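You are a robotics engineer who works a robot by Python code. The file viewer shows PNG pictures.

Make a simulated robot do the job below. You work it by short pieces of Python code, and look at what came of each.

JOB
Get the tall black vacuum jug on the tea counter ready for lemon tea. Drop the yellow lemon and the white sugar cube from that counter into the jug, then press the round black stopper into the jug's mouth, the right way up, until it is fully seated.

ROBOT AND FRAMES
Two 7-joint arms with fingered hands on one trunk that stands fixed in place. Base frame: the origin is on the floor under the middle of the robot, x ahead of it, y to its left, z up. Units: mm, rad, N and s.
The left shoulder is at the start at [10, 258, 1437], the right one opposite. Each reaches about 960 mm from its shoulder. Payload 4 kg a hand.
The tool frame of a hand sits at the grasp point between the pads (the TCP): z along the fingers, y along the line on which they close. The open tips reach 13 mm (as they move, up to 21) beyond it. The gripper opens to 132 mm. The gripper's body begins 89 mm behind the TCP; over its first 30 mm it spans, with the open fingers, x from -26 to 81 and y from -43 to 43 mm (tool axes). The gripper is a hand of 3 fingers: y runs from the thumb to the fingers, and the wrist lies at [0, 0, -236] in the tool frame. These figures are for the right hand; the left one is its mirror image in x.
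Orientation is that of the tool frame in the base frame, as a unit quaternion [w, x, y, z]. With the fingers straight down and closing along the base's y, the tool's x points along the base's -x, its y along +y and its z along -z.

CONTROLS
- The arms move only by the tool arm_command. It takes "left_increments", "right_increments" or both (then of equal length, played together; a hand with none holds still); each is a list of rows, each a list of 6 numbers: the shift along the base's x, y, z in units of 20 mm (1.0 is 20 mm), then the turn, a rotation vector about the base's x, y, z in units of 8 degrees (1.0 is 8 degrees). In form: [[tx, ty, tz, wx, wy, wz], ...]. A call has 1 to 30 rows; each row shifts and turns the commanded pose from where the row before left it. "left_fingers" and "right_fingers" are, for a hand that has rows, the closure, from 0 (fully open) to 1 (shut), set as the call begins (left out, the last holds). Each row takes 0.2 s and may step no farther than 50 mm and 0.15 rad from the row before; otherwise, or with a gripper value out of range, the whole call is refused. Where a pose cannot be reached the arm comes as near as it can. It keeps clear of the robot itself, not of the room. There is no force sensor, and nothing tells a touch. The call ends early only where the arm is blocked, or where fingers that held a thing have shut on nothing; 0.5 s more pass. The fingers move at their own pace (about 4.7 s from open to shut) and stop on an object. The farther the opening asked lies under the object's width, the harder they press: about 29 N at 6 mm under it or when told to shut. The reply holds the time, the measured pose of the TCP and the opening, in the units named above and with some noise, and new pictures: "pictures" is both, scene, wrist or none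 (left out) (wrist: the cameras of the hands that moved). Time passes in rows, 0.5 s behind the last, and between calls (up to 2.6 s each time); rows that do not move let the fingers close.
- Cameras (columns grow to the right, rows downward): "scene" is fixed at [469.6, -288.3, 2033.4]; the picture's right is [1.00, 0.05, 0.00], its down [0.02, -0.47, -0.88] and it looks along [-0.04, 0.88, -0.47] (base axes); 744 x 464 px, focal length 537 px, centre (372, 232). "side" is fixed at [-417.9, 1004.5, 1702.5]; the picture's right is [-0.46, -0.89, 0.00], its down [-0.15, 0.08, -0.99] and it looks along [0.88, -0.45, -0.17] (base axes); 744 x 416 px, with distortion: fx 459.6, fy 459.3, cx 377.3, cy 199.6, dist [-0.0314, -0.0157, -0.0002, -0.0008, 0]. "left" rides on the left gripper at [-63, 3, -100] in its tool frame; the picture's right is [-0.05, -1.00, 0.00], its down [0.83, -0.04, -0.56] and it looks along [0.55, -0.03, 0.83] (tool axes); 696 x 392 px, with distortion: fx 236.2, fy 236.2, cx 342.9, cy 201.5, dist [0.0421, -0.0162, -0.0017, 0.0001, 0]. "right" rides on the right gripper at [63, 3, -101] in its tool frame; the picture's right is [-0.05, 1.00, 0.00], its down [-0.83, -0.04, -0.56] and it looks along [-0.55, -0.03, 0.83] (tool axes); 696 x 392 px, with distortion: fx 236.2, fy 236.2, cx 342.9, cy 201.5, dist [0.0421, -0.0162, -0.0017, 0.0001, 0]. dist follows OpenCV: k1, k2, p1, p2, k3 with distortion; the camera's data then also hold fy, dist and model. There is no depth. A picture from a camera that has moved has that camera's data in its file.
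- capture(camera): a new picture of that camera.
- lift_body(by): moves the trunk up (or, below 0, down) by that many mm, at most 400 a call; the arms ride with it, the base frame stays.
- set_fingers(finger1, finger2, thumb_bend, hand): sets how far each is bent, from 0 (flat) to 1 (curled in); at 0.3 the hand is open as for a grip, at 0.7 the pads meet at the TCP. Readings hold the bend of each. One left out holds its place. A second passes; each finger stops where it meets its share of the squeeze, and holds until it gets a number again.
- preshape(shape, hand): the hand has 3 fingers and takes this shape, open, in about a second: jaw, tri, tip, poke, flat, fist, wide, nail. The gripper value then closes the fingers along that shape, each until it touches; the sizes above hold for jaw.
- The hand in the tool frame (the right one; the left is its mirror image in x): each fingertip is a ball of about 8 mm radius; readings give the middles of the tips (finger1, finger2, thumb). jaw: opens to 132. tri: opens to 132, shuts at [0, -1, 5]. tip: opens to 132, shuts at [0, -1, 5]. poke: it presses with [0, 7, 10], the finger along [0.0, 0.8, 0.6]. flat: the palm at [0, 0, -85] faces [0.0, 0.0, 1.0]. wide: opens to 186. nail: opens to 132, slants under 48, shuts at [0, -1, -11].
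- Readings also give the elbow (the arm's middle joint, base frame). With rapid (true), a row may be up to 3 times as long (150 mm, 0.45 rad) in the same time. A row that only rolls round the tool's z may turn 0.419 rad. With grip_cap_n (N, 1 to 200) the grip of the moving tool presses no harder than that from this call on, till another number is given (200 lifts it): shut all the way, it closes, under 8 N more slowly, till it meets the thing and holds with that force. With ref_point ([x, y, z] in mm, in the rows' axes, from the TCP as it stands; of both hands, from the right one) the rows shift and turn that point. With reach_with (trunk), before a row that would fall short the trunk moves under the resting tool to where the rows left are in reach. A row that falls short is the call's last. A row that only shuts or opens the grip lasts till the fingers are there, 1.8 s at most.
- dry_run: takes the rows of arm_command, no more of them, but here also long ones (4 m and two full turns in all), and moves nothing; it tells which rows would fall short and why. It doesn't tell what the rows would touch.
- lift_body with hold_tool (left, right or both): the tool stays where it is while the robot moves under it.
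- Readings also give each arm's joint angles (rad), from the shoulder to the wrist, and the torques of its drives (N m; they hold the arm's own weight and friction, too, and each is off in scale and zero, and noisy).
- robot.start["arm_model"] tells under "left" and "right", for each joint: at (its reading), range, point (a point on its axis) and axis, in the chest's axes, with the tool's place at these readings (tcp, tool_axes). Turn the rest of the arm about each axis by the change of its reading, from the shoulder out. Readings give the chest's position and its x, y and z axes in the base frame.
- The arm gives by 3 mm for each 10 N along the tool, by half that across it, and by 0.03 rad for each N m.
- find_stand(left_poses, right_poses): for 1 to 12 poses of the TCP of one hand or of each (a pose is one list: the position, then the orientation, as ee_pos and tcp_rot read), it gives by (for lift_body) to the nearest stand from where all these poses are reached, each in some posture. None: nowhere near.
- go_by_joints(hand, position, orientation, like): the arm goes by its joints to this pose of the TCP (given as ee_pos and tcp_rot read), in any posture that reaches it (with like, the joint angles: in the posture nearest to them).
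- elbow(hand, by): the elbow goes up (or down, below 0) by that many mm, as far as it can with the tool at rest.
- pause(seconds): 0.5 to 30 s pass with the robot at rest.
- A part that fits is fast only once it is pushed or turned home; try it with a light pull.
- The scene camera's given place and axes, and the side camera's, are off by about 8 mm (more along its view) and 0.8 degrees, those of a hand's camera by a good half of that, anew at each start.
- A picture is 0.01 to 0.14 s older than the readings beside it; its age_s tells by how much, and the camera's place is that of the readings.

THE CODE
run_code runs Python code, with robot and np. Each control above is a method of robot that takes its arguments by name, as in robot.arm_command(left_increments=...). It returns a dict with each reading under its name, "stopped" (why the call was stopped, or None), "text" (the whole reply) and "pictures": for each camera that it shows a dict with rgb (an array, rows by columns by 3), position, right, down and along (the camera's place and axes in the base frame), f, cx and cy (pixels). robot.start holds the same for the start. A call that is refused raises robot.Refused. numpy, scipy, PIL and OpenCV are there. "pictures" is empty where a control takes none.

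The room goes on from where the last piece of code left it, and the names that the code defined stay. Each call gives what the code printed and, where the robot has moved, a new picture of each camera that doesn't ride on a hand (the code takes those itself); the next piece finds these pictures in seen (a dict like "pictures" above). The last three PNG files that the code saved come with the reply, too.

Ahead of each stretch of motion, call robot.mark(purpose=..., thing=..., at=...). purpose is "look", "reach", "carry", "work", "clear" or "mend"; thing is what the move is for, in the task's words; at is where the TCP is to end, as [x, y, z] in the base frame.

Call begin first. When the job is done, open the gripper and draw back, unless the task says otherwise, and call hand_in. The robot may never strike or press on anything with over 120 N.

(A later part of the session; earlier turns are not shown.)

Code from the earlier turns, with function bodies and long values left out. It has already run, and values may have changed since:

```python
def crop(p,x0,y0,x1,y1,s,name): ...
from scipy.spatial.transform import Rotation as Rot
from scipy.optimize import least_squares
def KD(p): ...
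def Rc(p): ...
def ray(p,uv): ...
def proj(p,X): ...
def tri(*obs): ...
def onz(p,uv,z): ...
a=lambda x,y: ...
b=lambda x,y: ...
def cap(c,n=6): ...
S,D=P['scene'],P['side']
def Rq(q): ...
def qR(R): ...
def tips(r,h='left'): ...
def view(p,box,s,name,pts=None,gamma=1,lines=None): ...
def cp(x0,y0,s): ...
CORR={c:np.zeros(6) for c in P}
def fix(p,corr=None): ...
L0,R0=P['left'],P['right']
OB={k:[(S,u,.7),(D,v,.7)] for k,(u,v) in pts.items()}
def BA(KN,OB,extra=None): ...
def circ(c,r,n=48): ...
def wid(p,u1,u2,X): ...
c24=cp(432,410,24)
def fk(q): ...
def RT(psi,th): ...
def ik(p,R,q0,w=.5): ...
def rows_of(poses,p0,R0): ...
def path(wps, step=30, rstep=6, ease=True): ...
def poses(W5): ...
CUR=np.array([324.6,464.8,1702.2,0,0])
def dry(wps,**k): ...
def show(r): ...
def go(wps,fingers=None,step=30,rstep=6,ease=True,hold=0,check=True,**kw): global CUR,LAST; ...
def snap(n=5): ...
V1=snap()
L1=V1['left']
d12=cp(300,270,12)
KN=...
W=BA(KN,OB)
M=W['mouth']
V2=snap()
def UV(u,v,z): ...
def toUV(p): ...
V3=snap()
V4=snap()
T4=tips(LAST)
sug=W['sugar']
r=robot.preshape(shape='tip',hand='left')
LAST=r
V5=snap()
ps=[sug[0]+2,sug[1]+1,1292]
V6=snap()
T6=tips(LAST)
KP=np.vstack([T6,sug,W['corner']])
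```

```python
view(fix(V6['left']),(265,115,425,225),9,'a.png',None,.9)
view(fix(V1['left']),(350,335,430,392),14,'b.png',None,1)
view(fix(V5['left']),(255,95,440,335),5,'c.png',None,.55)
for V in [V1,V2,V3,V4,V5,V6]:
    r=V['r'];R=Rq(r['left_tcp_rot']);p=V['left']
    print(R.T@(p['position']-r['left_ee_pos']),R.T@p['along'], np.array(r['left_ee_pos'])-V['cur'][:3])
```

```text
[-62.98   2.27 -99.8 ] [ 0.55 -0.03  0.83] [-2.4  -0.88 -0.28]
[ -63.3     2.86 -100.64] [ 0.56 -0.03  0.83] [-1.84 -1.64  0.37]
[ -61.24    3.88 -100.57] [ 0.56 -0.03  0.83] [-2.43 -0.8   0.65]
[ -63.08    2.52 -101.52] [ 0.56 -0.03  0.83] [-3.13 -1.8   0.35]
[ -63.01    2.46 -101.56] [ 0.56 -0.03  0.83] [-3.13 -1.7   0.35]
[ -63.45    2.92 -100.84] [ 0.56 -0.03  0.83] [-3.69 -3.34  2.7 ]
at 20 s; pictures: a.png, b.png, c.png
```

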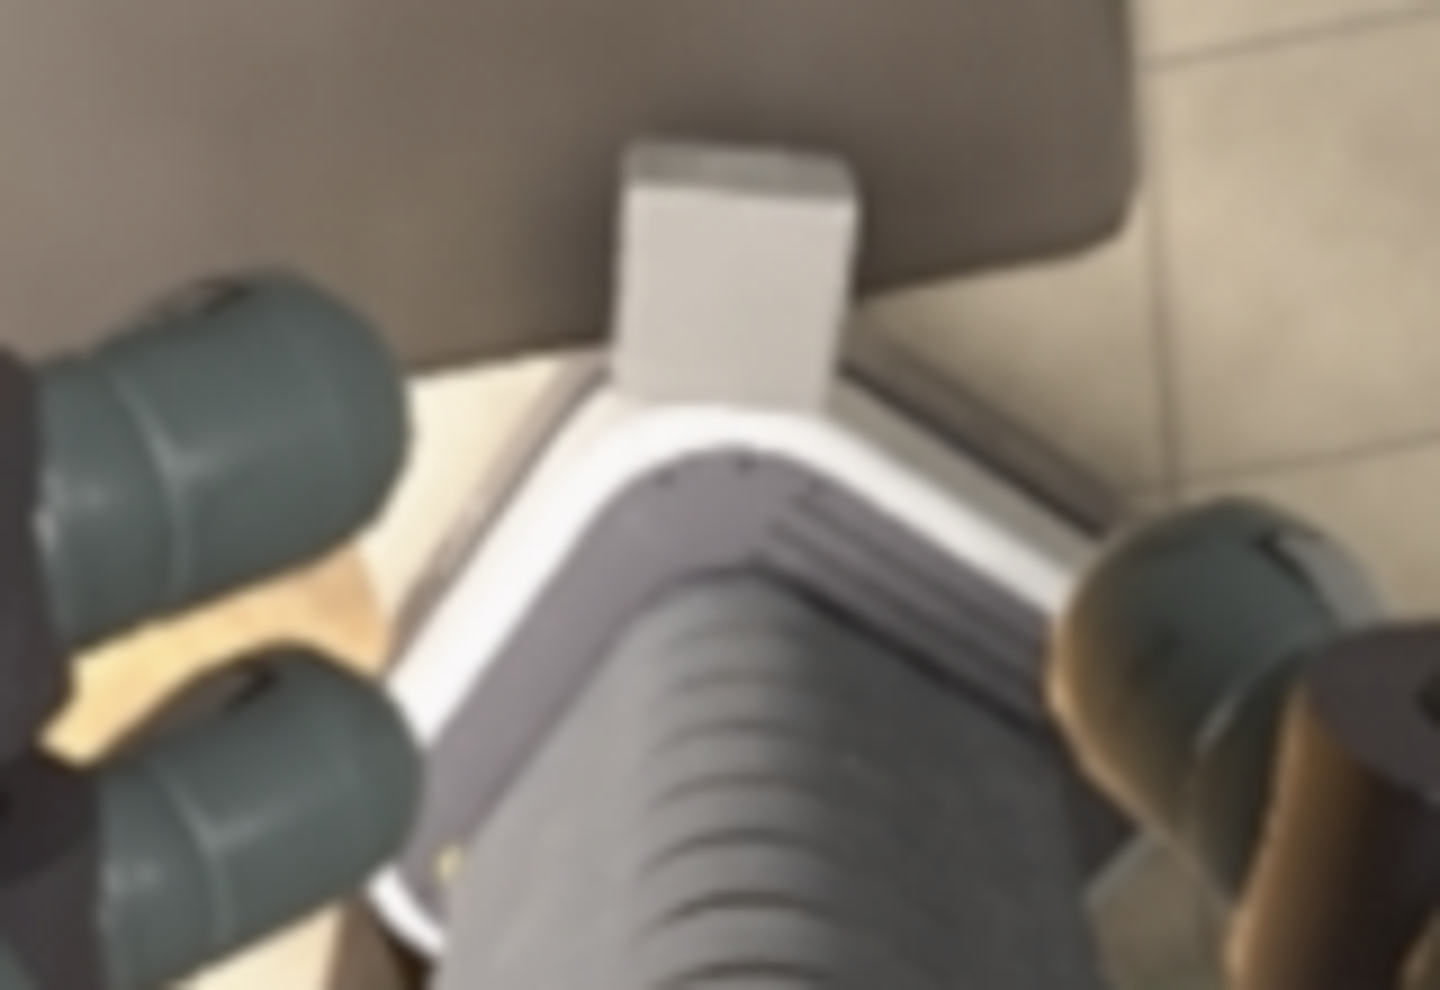

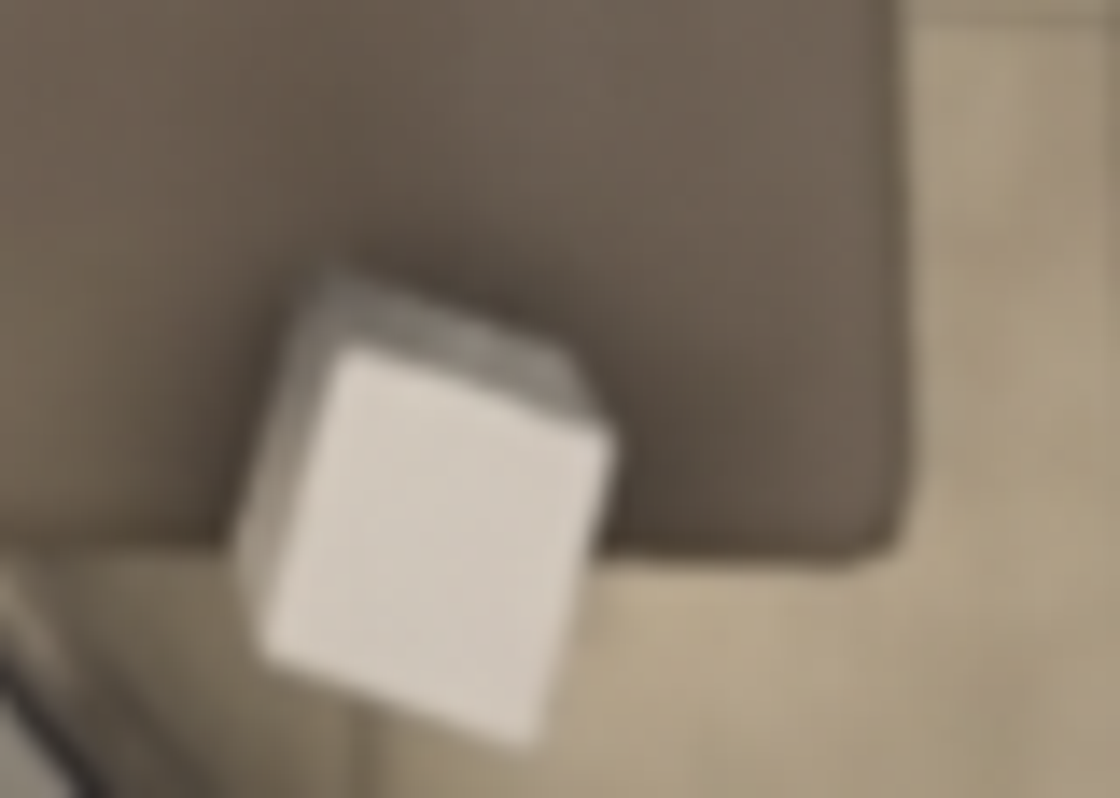

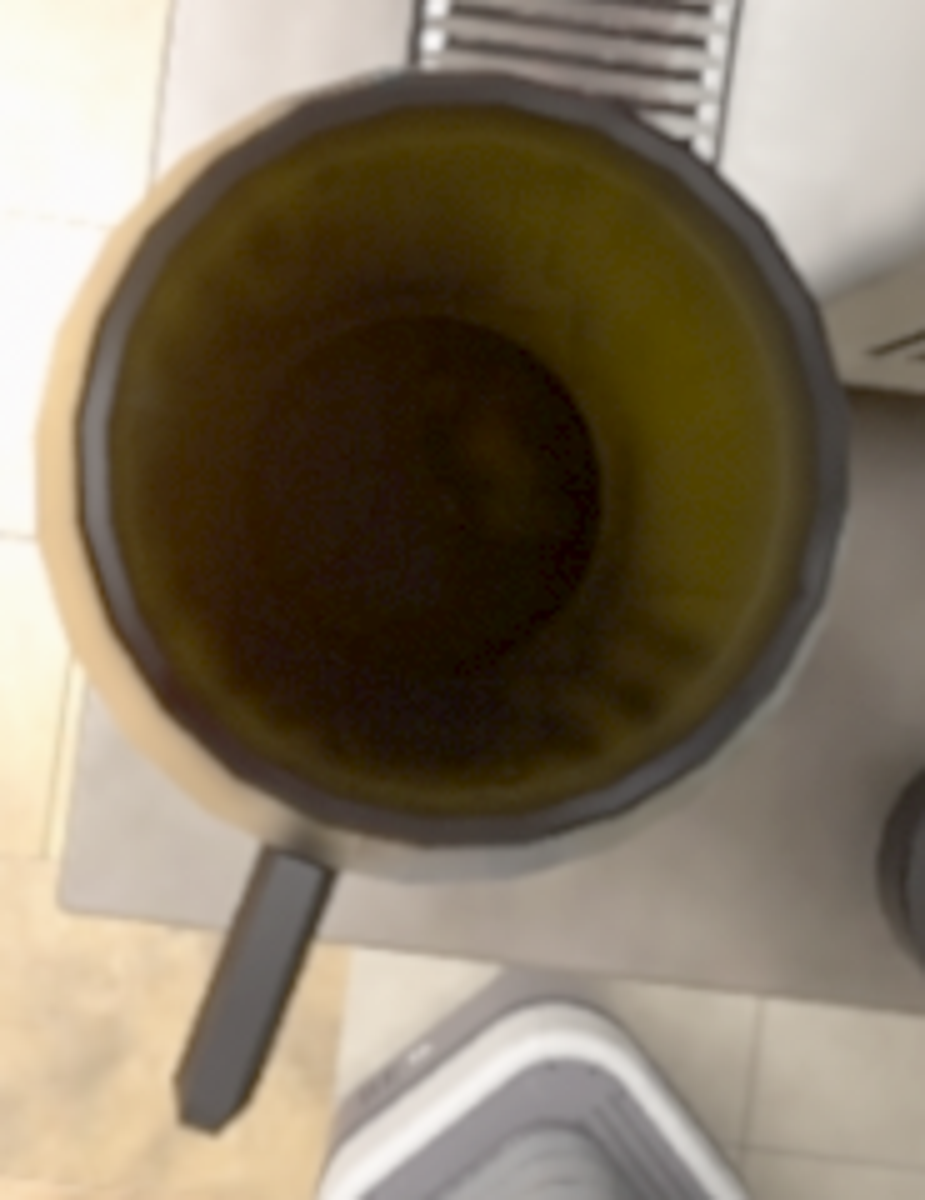

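```python
k9=cp(265,115,9);k14=cp(350,335,14);k5=cp(255,95,5);e9=cp(400,340,9);e10=cp(340,230,10)
L6,L5=V6['left'],V5['left']
for n,uS,u1,u6 in [('cA',(352,350),(258,655),(610,398)),('cB',(507,282),(345,343),(622,184)),('cC',(632,420),(620,432),(858,200)),('cD',(470,497),(535,755),(826,412))]:
    OB[n]=[(S,c24(*uS),.6),(L1,k14(*u1),.6),(L6,k9(*u6),.6)]
OB['cBb']=[(L1,k14(322,263),.8),(L6,k9(628,140),.6)]
OB['cCb']=[(S,c24(628,525),.7),(L1,k14(568,345),.8),(L6,k9(845,153),.6)]
OB['sugar']=[(S,c24(490,387),.4),(D,d12(1078,355),.5),(L1,k14(440,544),.6),(L6,k9(729,302),.6)]
OB['mouth']=[(S,a(371,115),.4),(D,b(295,131),.4),(L5,k5(463,459),.6)]
OB['corner2'].append((L5,k5(60,908),1))
OB['handletop'].append((L5,k5(215,1085),2))
T5=tips(V5['r']);f8=cp(190,140,8);f6=cp(320,170,6)
KN2=[(p,u,X,s,'V0' if i<11 and i not in(3,4,8,9,10) else ('R0' if i<11 else 'V1')) for i,(p,u,X,s) in enumerate(KN)]
KN2+=[(L6,k9(268,413),T6[0],1.3,'V6'),(L6,k9(294,772),T6[1],1.3,'V6'),(L6,k9(1205,650),T6[2],1.8,'V6'),
(S,e9(442,552),T6[0],.6,'V6'),(S,e9(353,588),T6[1],.6,'V6'),(D,e10(498,607),T6[1],.6,'V6'),(D,e10(570,535),T6[2],.7,'V6'),
(D,f8(240,552),T5[0],.8,'V5'),(D,f8(330,626),T5[1],.8,'V5'),(D,f8(605,476),T5[2],.7,'V5'),(S,f6(311,104),T4[0],.6,'V5'),(S,f6(276,150),T4[1],.6,'V5')]
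def camfrom(V):
    r=V['r'];R=Rq(r['left_tcp_rot']);p=V['left']
    p['position']=np.array(r['left_ee_pos'])+R@np.array([-63,2.8,-100.5])
for k,V in dict(V1=V1,V5=V5,V6=V6).items(): V['left']['snap']=k
L0['snap']='V0';R0['snap']='R0'
SN={'V0':np.array(robot.start['left_ee_pos']),'R0':np.array(robot.start['right_ee_pos']),'V1':np.array(V1['r']['left_ee_pos']),'V5':np.array(V5['r']['left_ee_pos']),'V6':np.array(V6['r']['left_ee_pos'])}
def BA2(KN,OB,verbose=True):
    global DS
    names=list(OB);cs=list(CORR);sn=list(SN);n0=24+9*len(sn)
    X0=np.concatenate([CORR[c] for c in cs]+[np.zeros(9*len(sn))]+[tri(*[(fix(p),u) for p,u,_ in OB[k]])[0] for k in names])
    def res(x,rep=False):
        co={c:x[6*i:6*i+6] for i,c in enumerate(cs)};ds={k:x[24+9*i:33+9*i] for i,k in enumerate(sn)};r=[];cache={}
        dR={k:Rot.from_rotvec(np.radians(ds[k][3:6])).as_matrix() for k in sn}
        mv=lambda X,k:SN[k]+dR[k]@(X-SN[k])+ds[k][:3]
        def F(p):
            if id(p) not in cache:
                q=fix(p,co)
                if 'snap' in p:
                    k=p['snap'];q['position']=mv(q['position'],k)+ds[k][6:]
                    for e in['right','down','along']:q[e]=dR[k]@q[e]
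                cache[id(p)]=q
            return cache[id(p)]
        for c in cs: r+=list(co[c]/((1 if c in('scene','side') else .55)*np.array([6,6,10,.7,.7,.7])))
        for k in sn: r+=list(ds[k]/np.array([.7,.7,.7,.2,.2,.2,.5,.5,.5]))
        for p,u,X,s,k in KN:
            e=proj(F(p),mv(X,k))[0]-u;r+=list(e/s)
            if rep:print(p['name'],k,e.round(1),end='; ')
        for i,k in enumerate(names):
            X=x[n0+3*i:n0+3+3*i];es=[proj(F(p),X)[0]-u for p,u,s in OB[k]]
            for e,o_ in zip(es,OB[k]): r+=list(e/o_[2])
            if rep:print('\n',k,X,[e.round(1).tolist() for e in es],end='')
        return np.array(r)
    o=least_squares(res,X0,loss='soft_l1',f_scale=2)
    for i,c in enumerate(cs): CORR[c]=o.x[6*i:6*i+6];print(c,CORR[c])
    DS={k:o.x[24+9*i:33+9*i] for i,k in enumerate(sn)};print(DS)
    if verbose:res(o.x,True)
    return {k:o.x[n0+3*i:n0+3+3*i] for i,k in enumerate(names)}
W=BA2(KN2,OB)
C=np.array([W[k] for k in['cA','cB','cC','cD']]);print('\n',C.mean(0))
for i in range(4):
    d=C[(i+1)%4]-C[i];print(np.linalg.norm(d),np.degrees(np.arctan2(d[1],d[0])))
print('rel',C.mean(0)-SN['V6']-DS['V6'][:3])
```

```text
scene [-1.56 -7.76  0.32 -0.9   0.49  0.13]
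side [ 3.72 -0.63  7.27 -0.41  0.03 -0.01]
left [-2.83  2.8   0.81  0.24 -0.28 -0.  ]
right [-0.14  1.43  1.12  0.2   0.08 -0.16]
{'V0': array([-0.12, -0.08, -0.1 ,  0.06,  0.09,  0.  , -0.04,  0.02,  0.05]), 'R0': array([ 0.16,  0.08,  0.05,  0.01, -0.04, -0.07,  0.03, -0.  ,  0.01]), 'V1': array([ 0.42,  0.29, -0.2 ,  0.05, -0.02, -0.05,  0.04,  0.09,  0.01]), 'V5': array([ 0.02, -0.08,  0.03, -0.02, -0.11,  0.01,  0.12, -0.15, -0.01]), 'V6': array([-0.46, -0.19,  0.14, -0.02,  0.05, -0.04, -0.14,  0.14,  0.02])}
scene V0 [0.3 0.2]; scene V0 [-0.8 -0.3]; scene V0 [ 0.5 -1. ]; scene R0 [-0.4  0.2]; scene R0 [-0.1  0.2]; side V0 [0.7 0.2]; side V0 [0.  0.3]; side V0 [-0.7 -0.1]; side R0 [0.2 0.1]; side R0 [ 0.3 -0.1]; side R0 [-0.4 -0.2]; left V1 [-0.4  0. ]; left V1 [ 0.1 -0.7]; left V1 [0.8 0.6]; side V1 [ 0.3 -0.2]; side V1 [ 0.3 -0.1]; scene V1 [-1.6 -0.4]; left V6 [-1.4 -1.3]; left V6 [ 0.7 -0.2]; left V6 [0.3 0.1]; scene V6 [-0.2 -0.2]; scene V6 [-0.4  0.5]; side V6 [ 0.5 -0.3]; side V6 [-0.5 -0.5]; side V5 [-0.  -0.3]; side V5 [ 0.1 -0.4]; side V5 [-0.  -0.1]; scene V5 [0.1 0.4]; scene V5 [0.1 0.4]; 
 mouth [ 428.95  829.89 1525.56] [[-0.1, -0.2], [-0.0, 0.1], [0.1, 0.0]]
 stop [ 514.19  594.65 1279.69] [[0.0, -0.2], [0.2, 0.2], [-0.0, 2.1]]
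 lemon [ 673.68  599.13 1267.82] [[-0.0, -0.3], [-0.4, 0.1], [0.6, 0.9]]
 lemontip [ 644.65  570.23 1267.6 ] [[-0.0, -0.1], [-0.0, 0.1], [0.2, 0.1]]
 sugar [ 576.66  452.75 1253.04] [[0.2, 0.0], [-0.2, 0.2], [-0.1, 0.0], [-0.0, 0.1]]
 corner [ 593.47  429.72 1240.48] [[-0.2, -0.1], [-0.2, 0.6], [0.6, -0.0]]
 handletop [ 326.41  766.33 1459.65] [[0.2, -0.1], [0.2, 0.8], [-0.9, -0.2], [0.1, 1.3]]
 handlebot [ 333.69  771.96 1314.59] [[-0.2, 0.1], [-0.3, -0.2], [0.3, -0.0]]
 corner2 [ 230.83  792.41 1237.75] [[-0.1, -0.5], [0.3, 0.8], [0.6, -0.6]]
 lidA [ 503.67  853.29 1854.15] [[-0.0, -0.3], [0.0, 0.3]]
 lidB [ 740.16  617.16 1855.37] [[-0.0, -0.3], [0.1, 0.5]]
 bodytop [ 748.72  601.   1525.57] [[-0.3, 0.8], [-0.6, -1.1]]
 slot1t [ 718.47  623.27 1466.73] [[0.0, -0.0], [0.0, 0.0]]
 slot1b [ 718.03  623.08 1322.09] [[-0.1, 0.3], [0.2, 0.1], [-0.0, -0.2]]
 slot0b [ 560.54  780.05 1322.26] [[-0.0, 0.1], [0.0, 0.0]]
 bodybot0 [ 536.15  810.59 1257.27] [[0.0, -0.5], [-0.3, -0.2]]
 slot8b [ 648.62  695.19 1320.31] [[-0.1, 0.0], [0.1, -0.1]]
 cA [ 565.93  455.84 1253.06] [[0.1, 0.0], [-0.0, 0.0], [-0.0, -0.0]]
 cB [ 579.62  463.48 1253.35] [[0.7, -0.1], [-0.4, -0.1], [0.2, 0.2]]
 cC [ 587.62  449.66 1253.07] [[0.3, 0.2], [0.1, 0.1], [-0.2, 0.0]]
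 cD [ 573.54  442.04 1252.64] [[-0.2, -0.0], [0.2, -0.2], [-0.1, 0.2]]
 cBb [ 580.27  463.79 1245.55] [[-0.1, 0.2], [0.0, -0.1]]
 cCb [ 587.3   449.65 1242.07] [[-0.1, -0.0], [0.1, -0.1], [-0.0, 0.0]]
 [ 576.68  452.76 1253.03]
15.676419163212342 29.150877269384114
15.967388564613094 -59.91245396853686
16.02221534066323 -151.57767158279037
15.765098913950153 118.85911302555203
rel [  3.64   2.85 -41.81]
at 20 s; pictures: none, as the robot has not moved
```

```python
sug=C.mean(0);M=W['mouth']
robot.mark(purpose='reach',thing='white sugar cube',at=[float(sug[0]),float(sug[1]),1255.])
go([[*(CUR[:3]+[3.4,2.7,-39.5]),29.2,0]],fingers=.78,step=10)
V7=snap()
CB=np.vstack([C,C[:1]])
T7=tips(LAST);KP=np.vstack([T7,sug])
view(fix(V7['left']),(265,125,425,235),9,'a.png',KP,.9,[CB])
view(fix(V7['scene']),(420,385,490,455),14,'b.png',KP,.7)
view(fix(V7['side']),(360,265,420,325),16,'c.png',KP,.8)
print(Rq(LAST['left_tcp_rot']).T@(sug-LAST['left_ee_pos']))
```

```text
6 rows
stopped None t 21.6
left_ee_pos [575.5, 453.6, 1255.2]
left_opening 27.9
left_bend [0.61, 0.61, 0.61]
left_fingertips [[-12.4, 22.3, 4.2], [12.0, 23.8, 4.5], [0.4, -22.7, 4.3]]
left_joint angles [2.18, -0.199, 2.231, 1.501, 0.885, 1.189, -2.014]
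left_joint torques [22.46, -0.9, -5.89, -5.92, 0.82, -0.02, -0.02]
left_elbow [298.5, 219.2, 1614.1]
chest position [-27.1, 0.3, 1436.2]
cmd [ 580.59  456.14 1252.5    29.2     0.  ] rot err deg [-0.14  0.08  0.35]
[-0.61 -1.31  2.17]
at 22 s; pictures: scene, side, a.png, b.png, c.png
```

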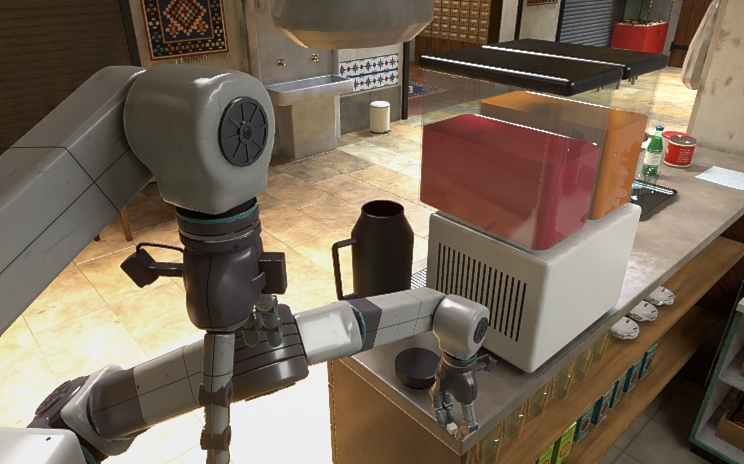

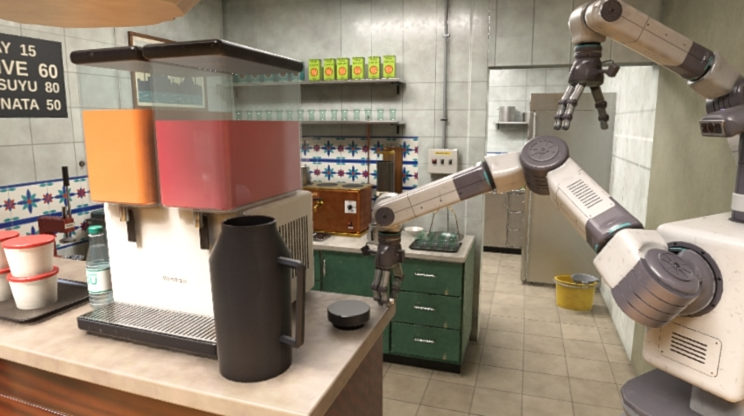

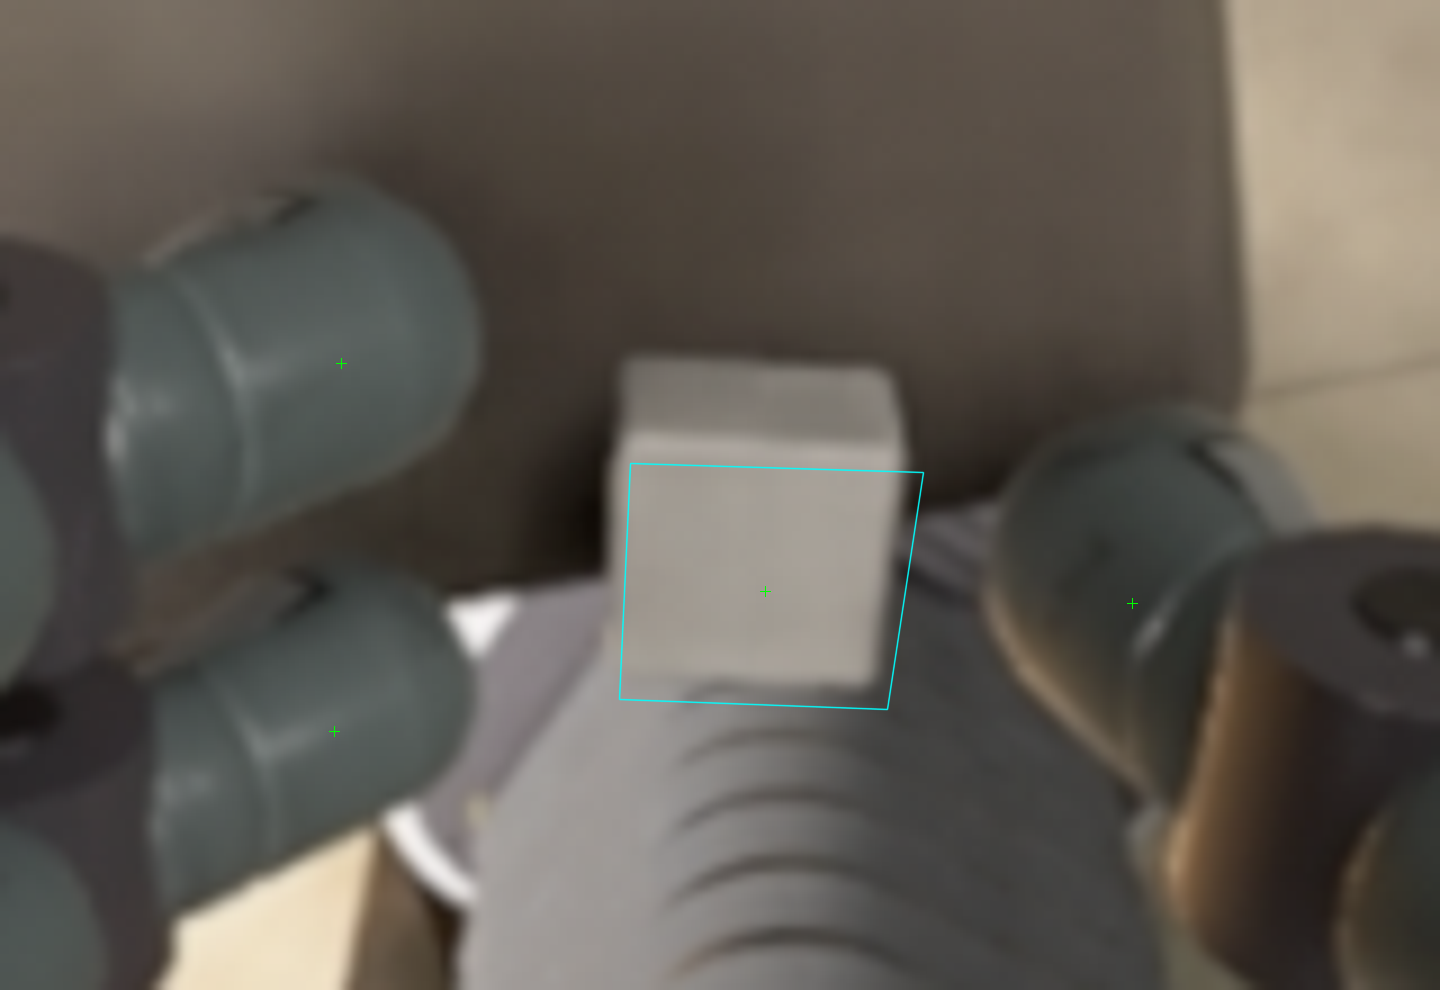

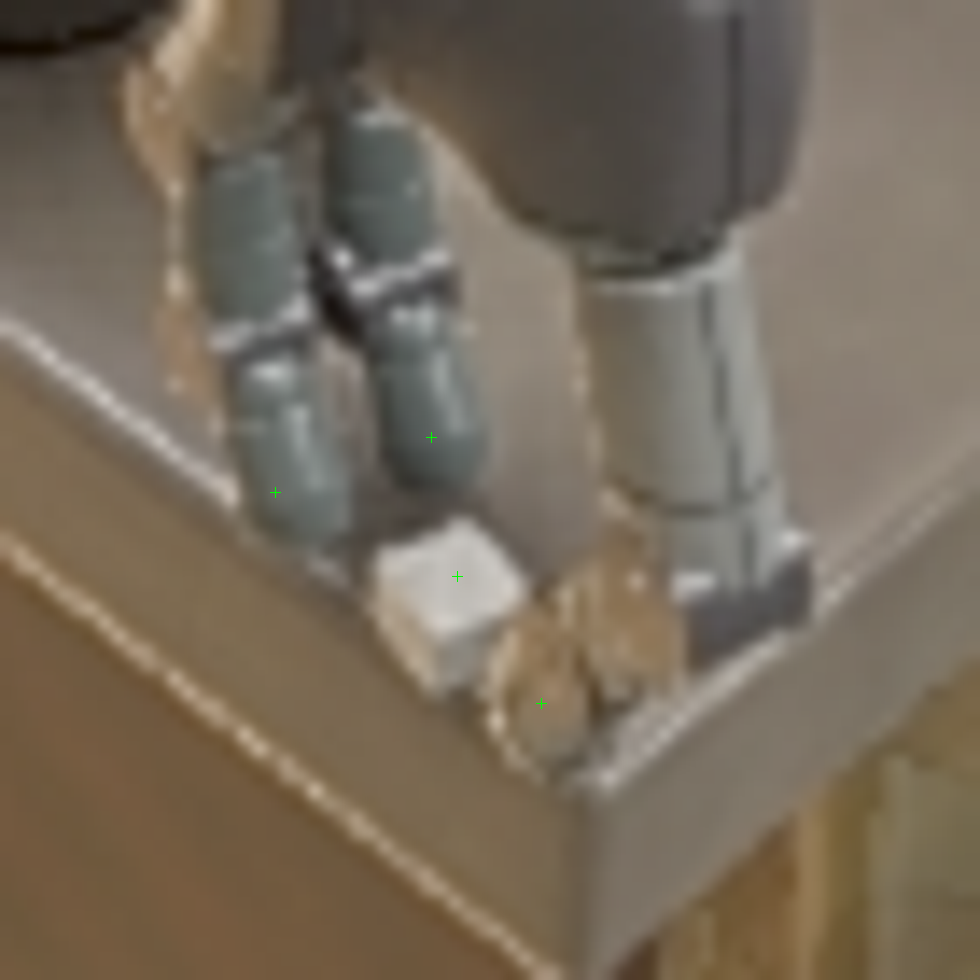

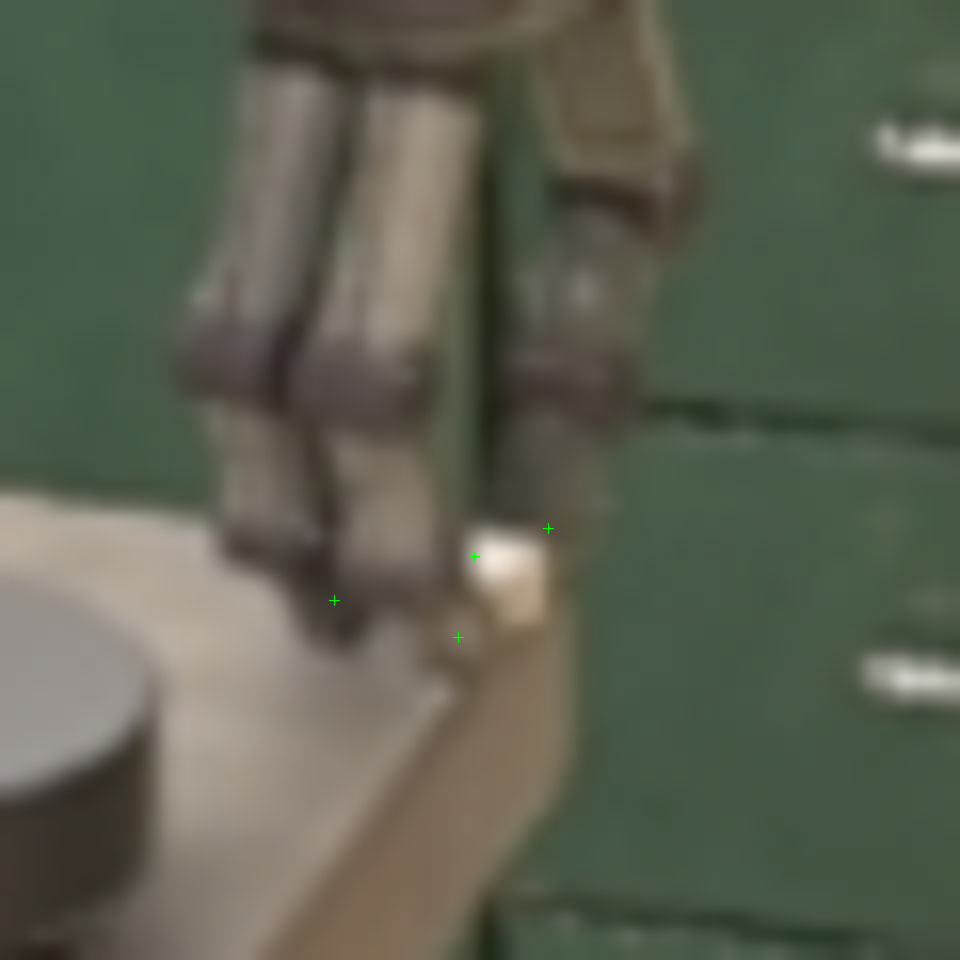

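```python
go([],fingers=1.0,hold=1,grip_cap_n=6)
V8=snap()
T8=tips(LAST);KP=np.vstack([T8,sug])
view(fix(V8['left']),(265,125,425,235),9,'a.png',KP,.9,[CB])
view(fix(V8['scene']),(420,385,490,455),14,'b.png',KP,.7)
```

```text
1 rows
stopped None t 23.2
left_ee_pos [576.0, 453.3, 1254.8]
left_opening 9.0
left_bend [0.7, 0.67, 0.67]
left_fingertips [[-11.8, 8.8, 4.1], [11.5, 12.4, 4.9], [0.3, -13.2, 3.9]]
left_joint angles [2.18, -0.197, 2.232, 1.499, 0.883, 1.189, -2.023]
left_joint torques [22.7, -1.55, -5.96, -4.62, 0.45, 0.01, -0.09]
left_elbow [298.5, 216.4, 1611.5]
chest position [-26.9, 0.2, 1436.2]
cmd [ 580.59  456.14 1252.5    29.2     0.  ] rot err deg [-0.06  0.22 -0.24]
at 23 s; pictures: scene, side, a.png, b.png
```

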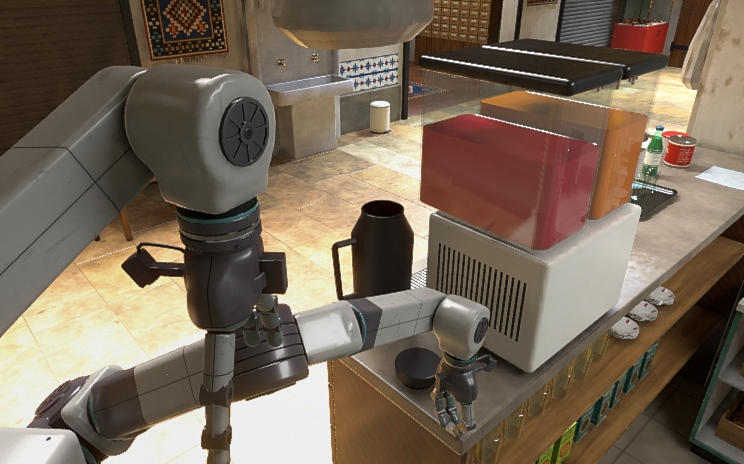

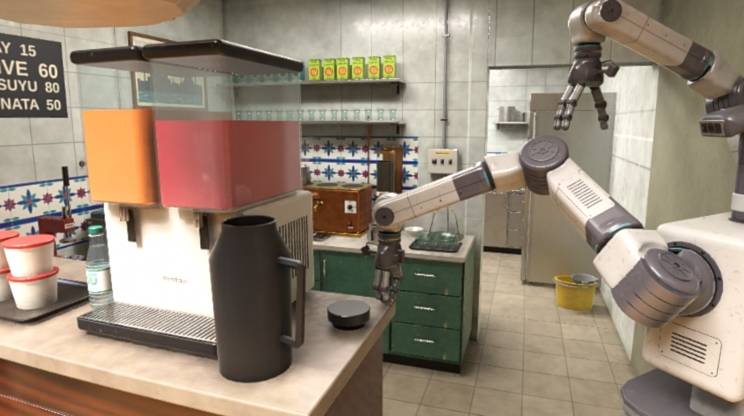

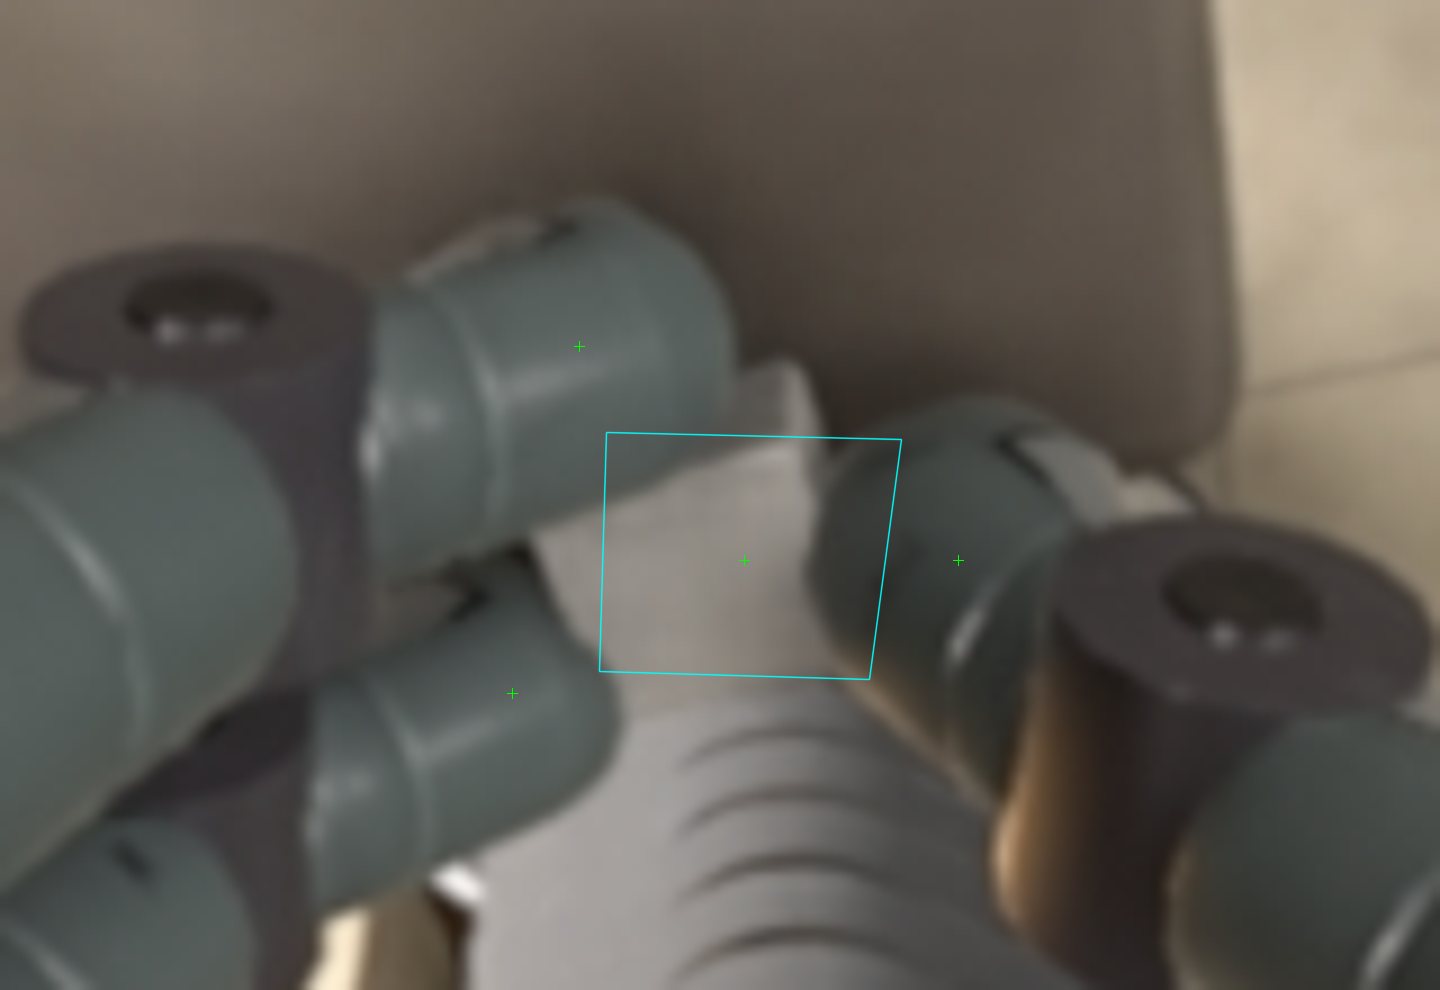

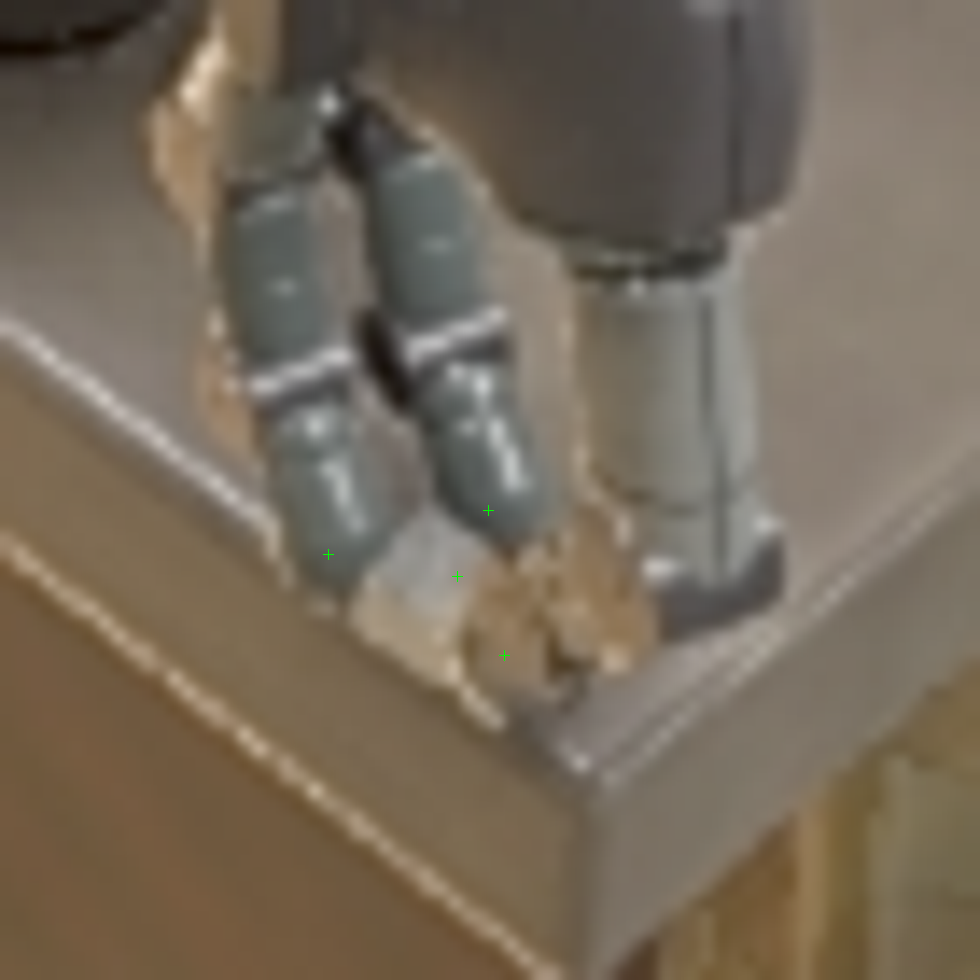

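```python
robot.mark(purpose='carry',thing='white sugar cube',at=[float(M[0]),float(M[1]),1540.])
c0=CUR[:3].copy()
go([[*(c0+[1,2,8]),29.2,0],[*(c0+[8,28,32]),30,1]],step=9)
V9=snap()
T9=tips(LAST)
view(fix(V9['left']),(265,125,425,235),9,'a.png',T9,.9)
view(fix(V9['scene']),(420,365,490,445),14,'b.png',T9,.7)
view(fix(V9['side']),(350,255,410,315),16,'c.png',T9,.8)
```

```text
7 rows
stopped None t 25.0
left_ee_pos [585.7, 481.3, 1285.7]
left_opening 8.6
left_bend [0.7, 0.67, 0.67]
left_fingertips [[-11.8, 7.8, 4.7], [11.9, 14.2, 4.6], [0.3, -13.2, 3.9]]
left_joint angles [2.187, -0.147, 2.18, 1.415, 0.862, 1.246, -2.005]
left_joint torques [24.4, -2.09, -6.28, -5.95, 0.86, -0.05, -0.06]
left_elbow [294.2, 234.6, 1615.4]
chest position [-26.4, 1.6, 1435.7]
cmd [ 588.59  484.14 1284.5    30.      1.  ] rot err deg [-0.15  0.01  0.02]
at 25 s; pictures: scene, side, a.png, b.png, c.png
```

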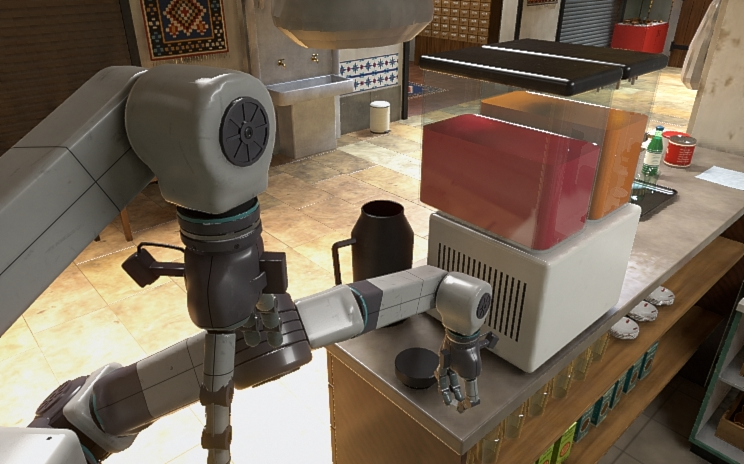

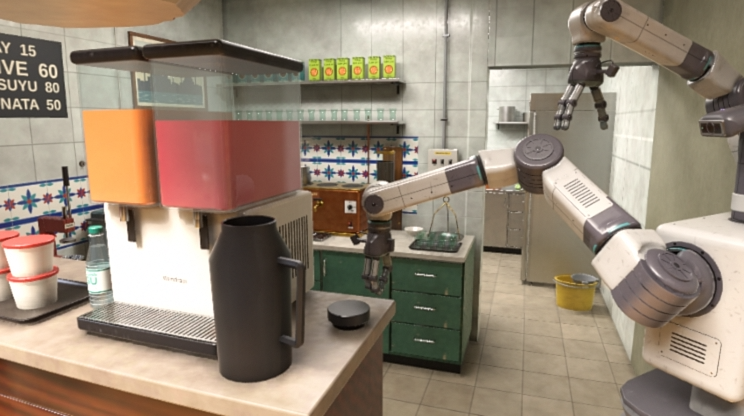

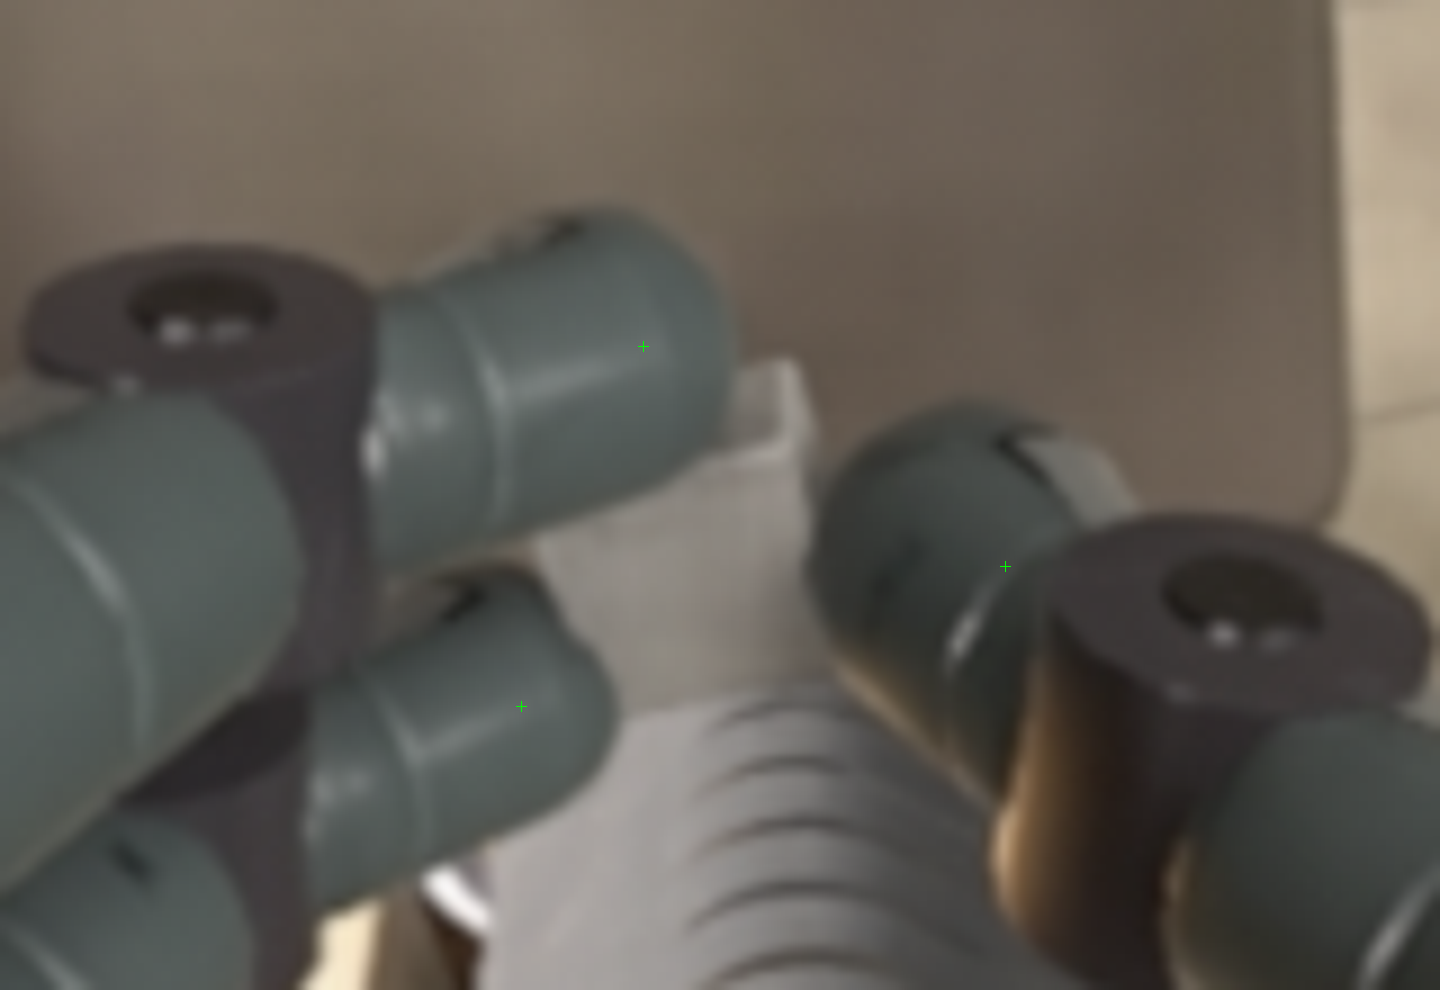

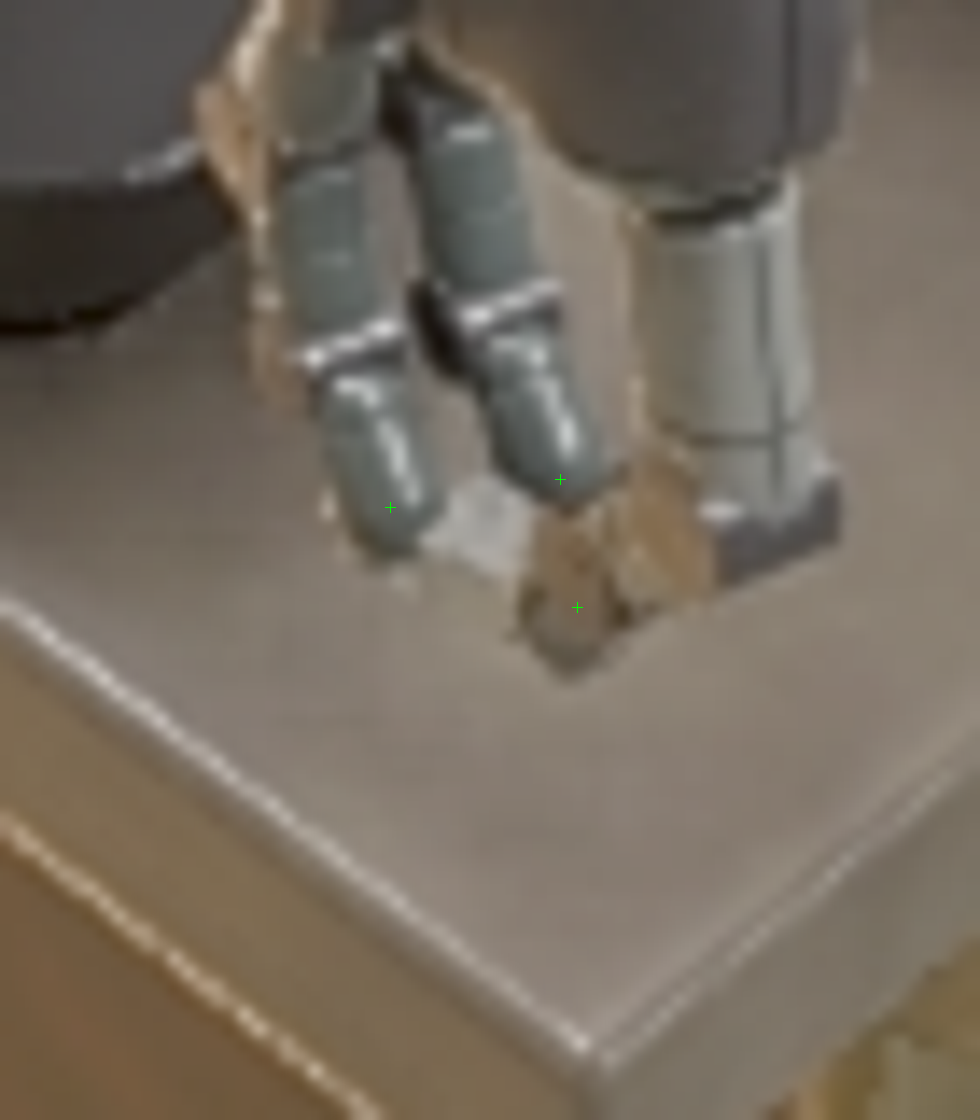

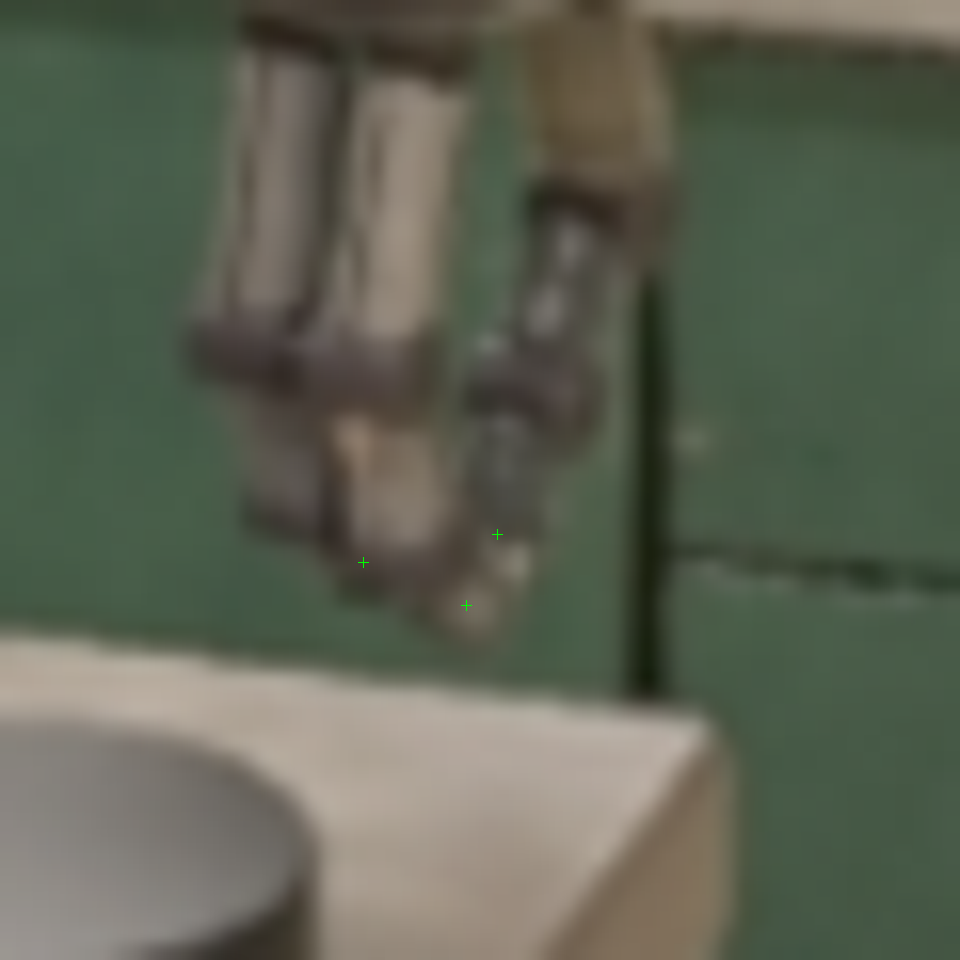

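```python
d=M+[0,0,18]-RT(50,33)@np.array([1,2,8])+[3.3,2.6,-1]
print(d,toUV(d),toUV(CUR))
robot.mark(purpose='carry',thing='white sugar cube',at=[float(x) for x in d])
go([[*UV(800,30,1460),37,14],[*UV(850,170,1570),46,28],[*UV(884,262,1573),49.5,32.5],[*d,50,33]],step=26)
V10=snap()
T10=tips(LAST);KP=np.vstack([T10,M])
view(fix(V10['left']),(240,70,460,310),5,'a.png',KP,.6,[circ(M,48.5)])
view(fix(V10['side']),(190,140,320,260),8,'c.png',KP,.8)
```

```text
[ 431.52  828.51 1549.82] [ 890.97  280.71 1549.82] [ 758.53  -73.86 1284.5 ]
22 rows
stopped None t 29.8
left_ee_pos [429.9, 826.9, 1550.7]
left_opening 9.0
left_bend [0.7, 0.67, 0.67]
left_fingertips [[-11.9, 8.4, 4.2], [11.9, 14.2, 4.6], [0.3, -13.2, 3.9]]
left_joint angles [2.552, 0.258, 1.742, 1.192, 0.836, 1.084, -2.143]
left_joint torques [15.58, -11.51, -3.96, -7.94, 1.08, -0.57, -0.07]
left_elbow [189.9, 377.3, 1701.6]
chest position [-27.9, 3.9, 1436.3]
cmd [ 431.52  828.51 1549.82   50.     33.  ] rot err deg [-0.05  0.19 -0.15]
at 30 s; pictures: scene, side, a.png, c.png
```

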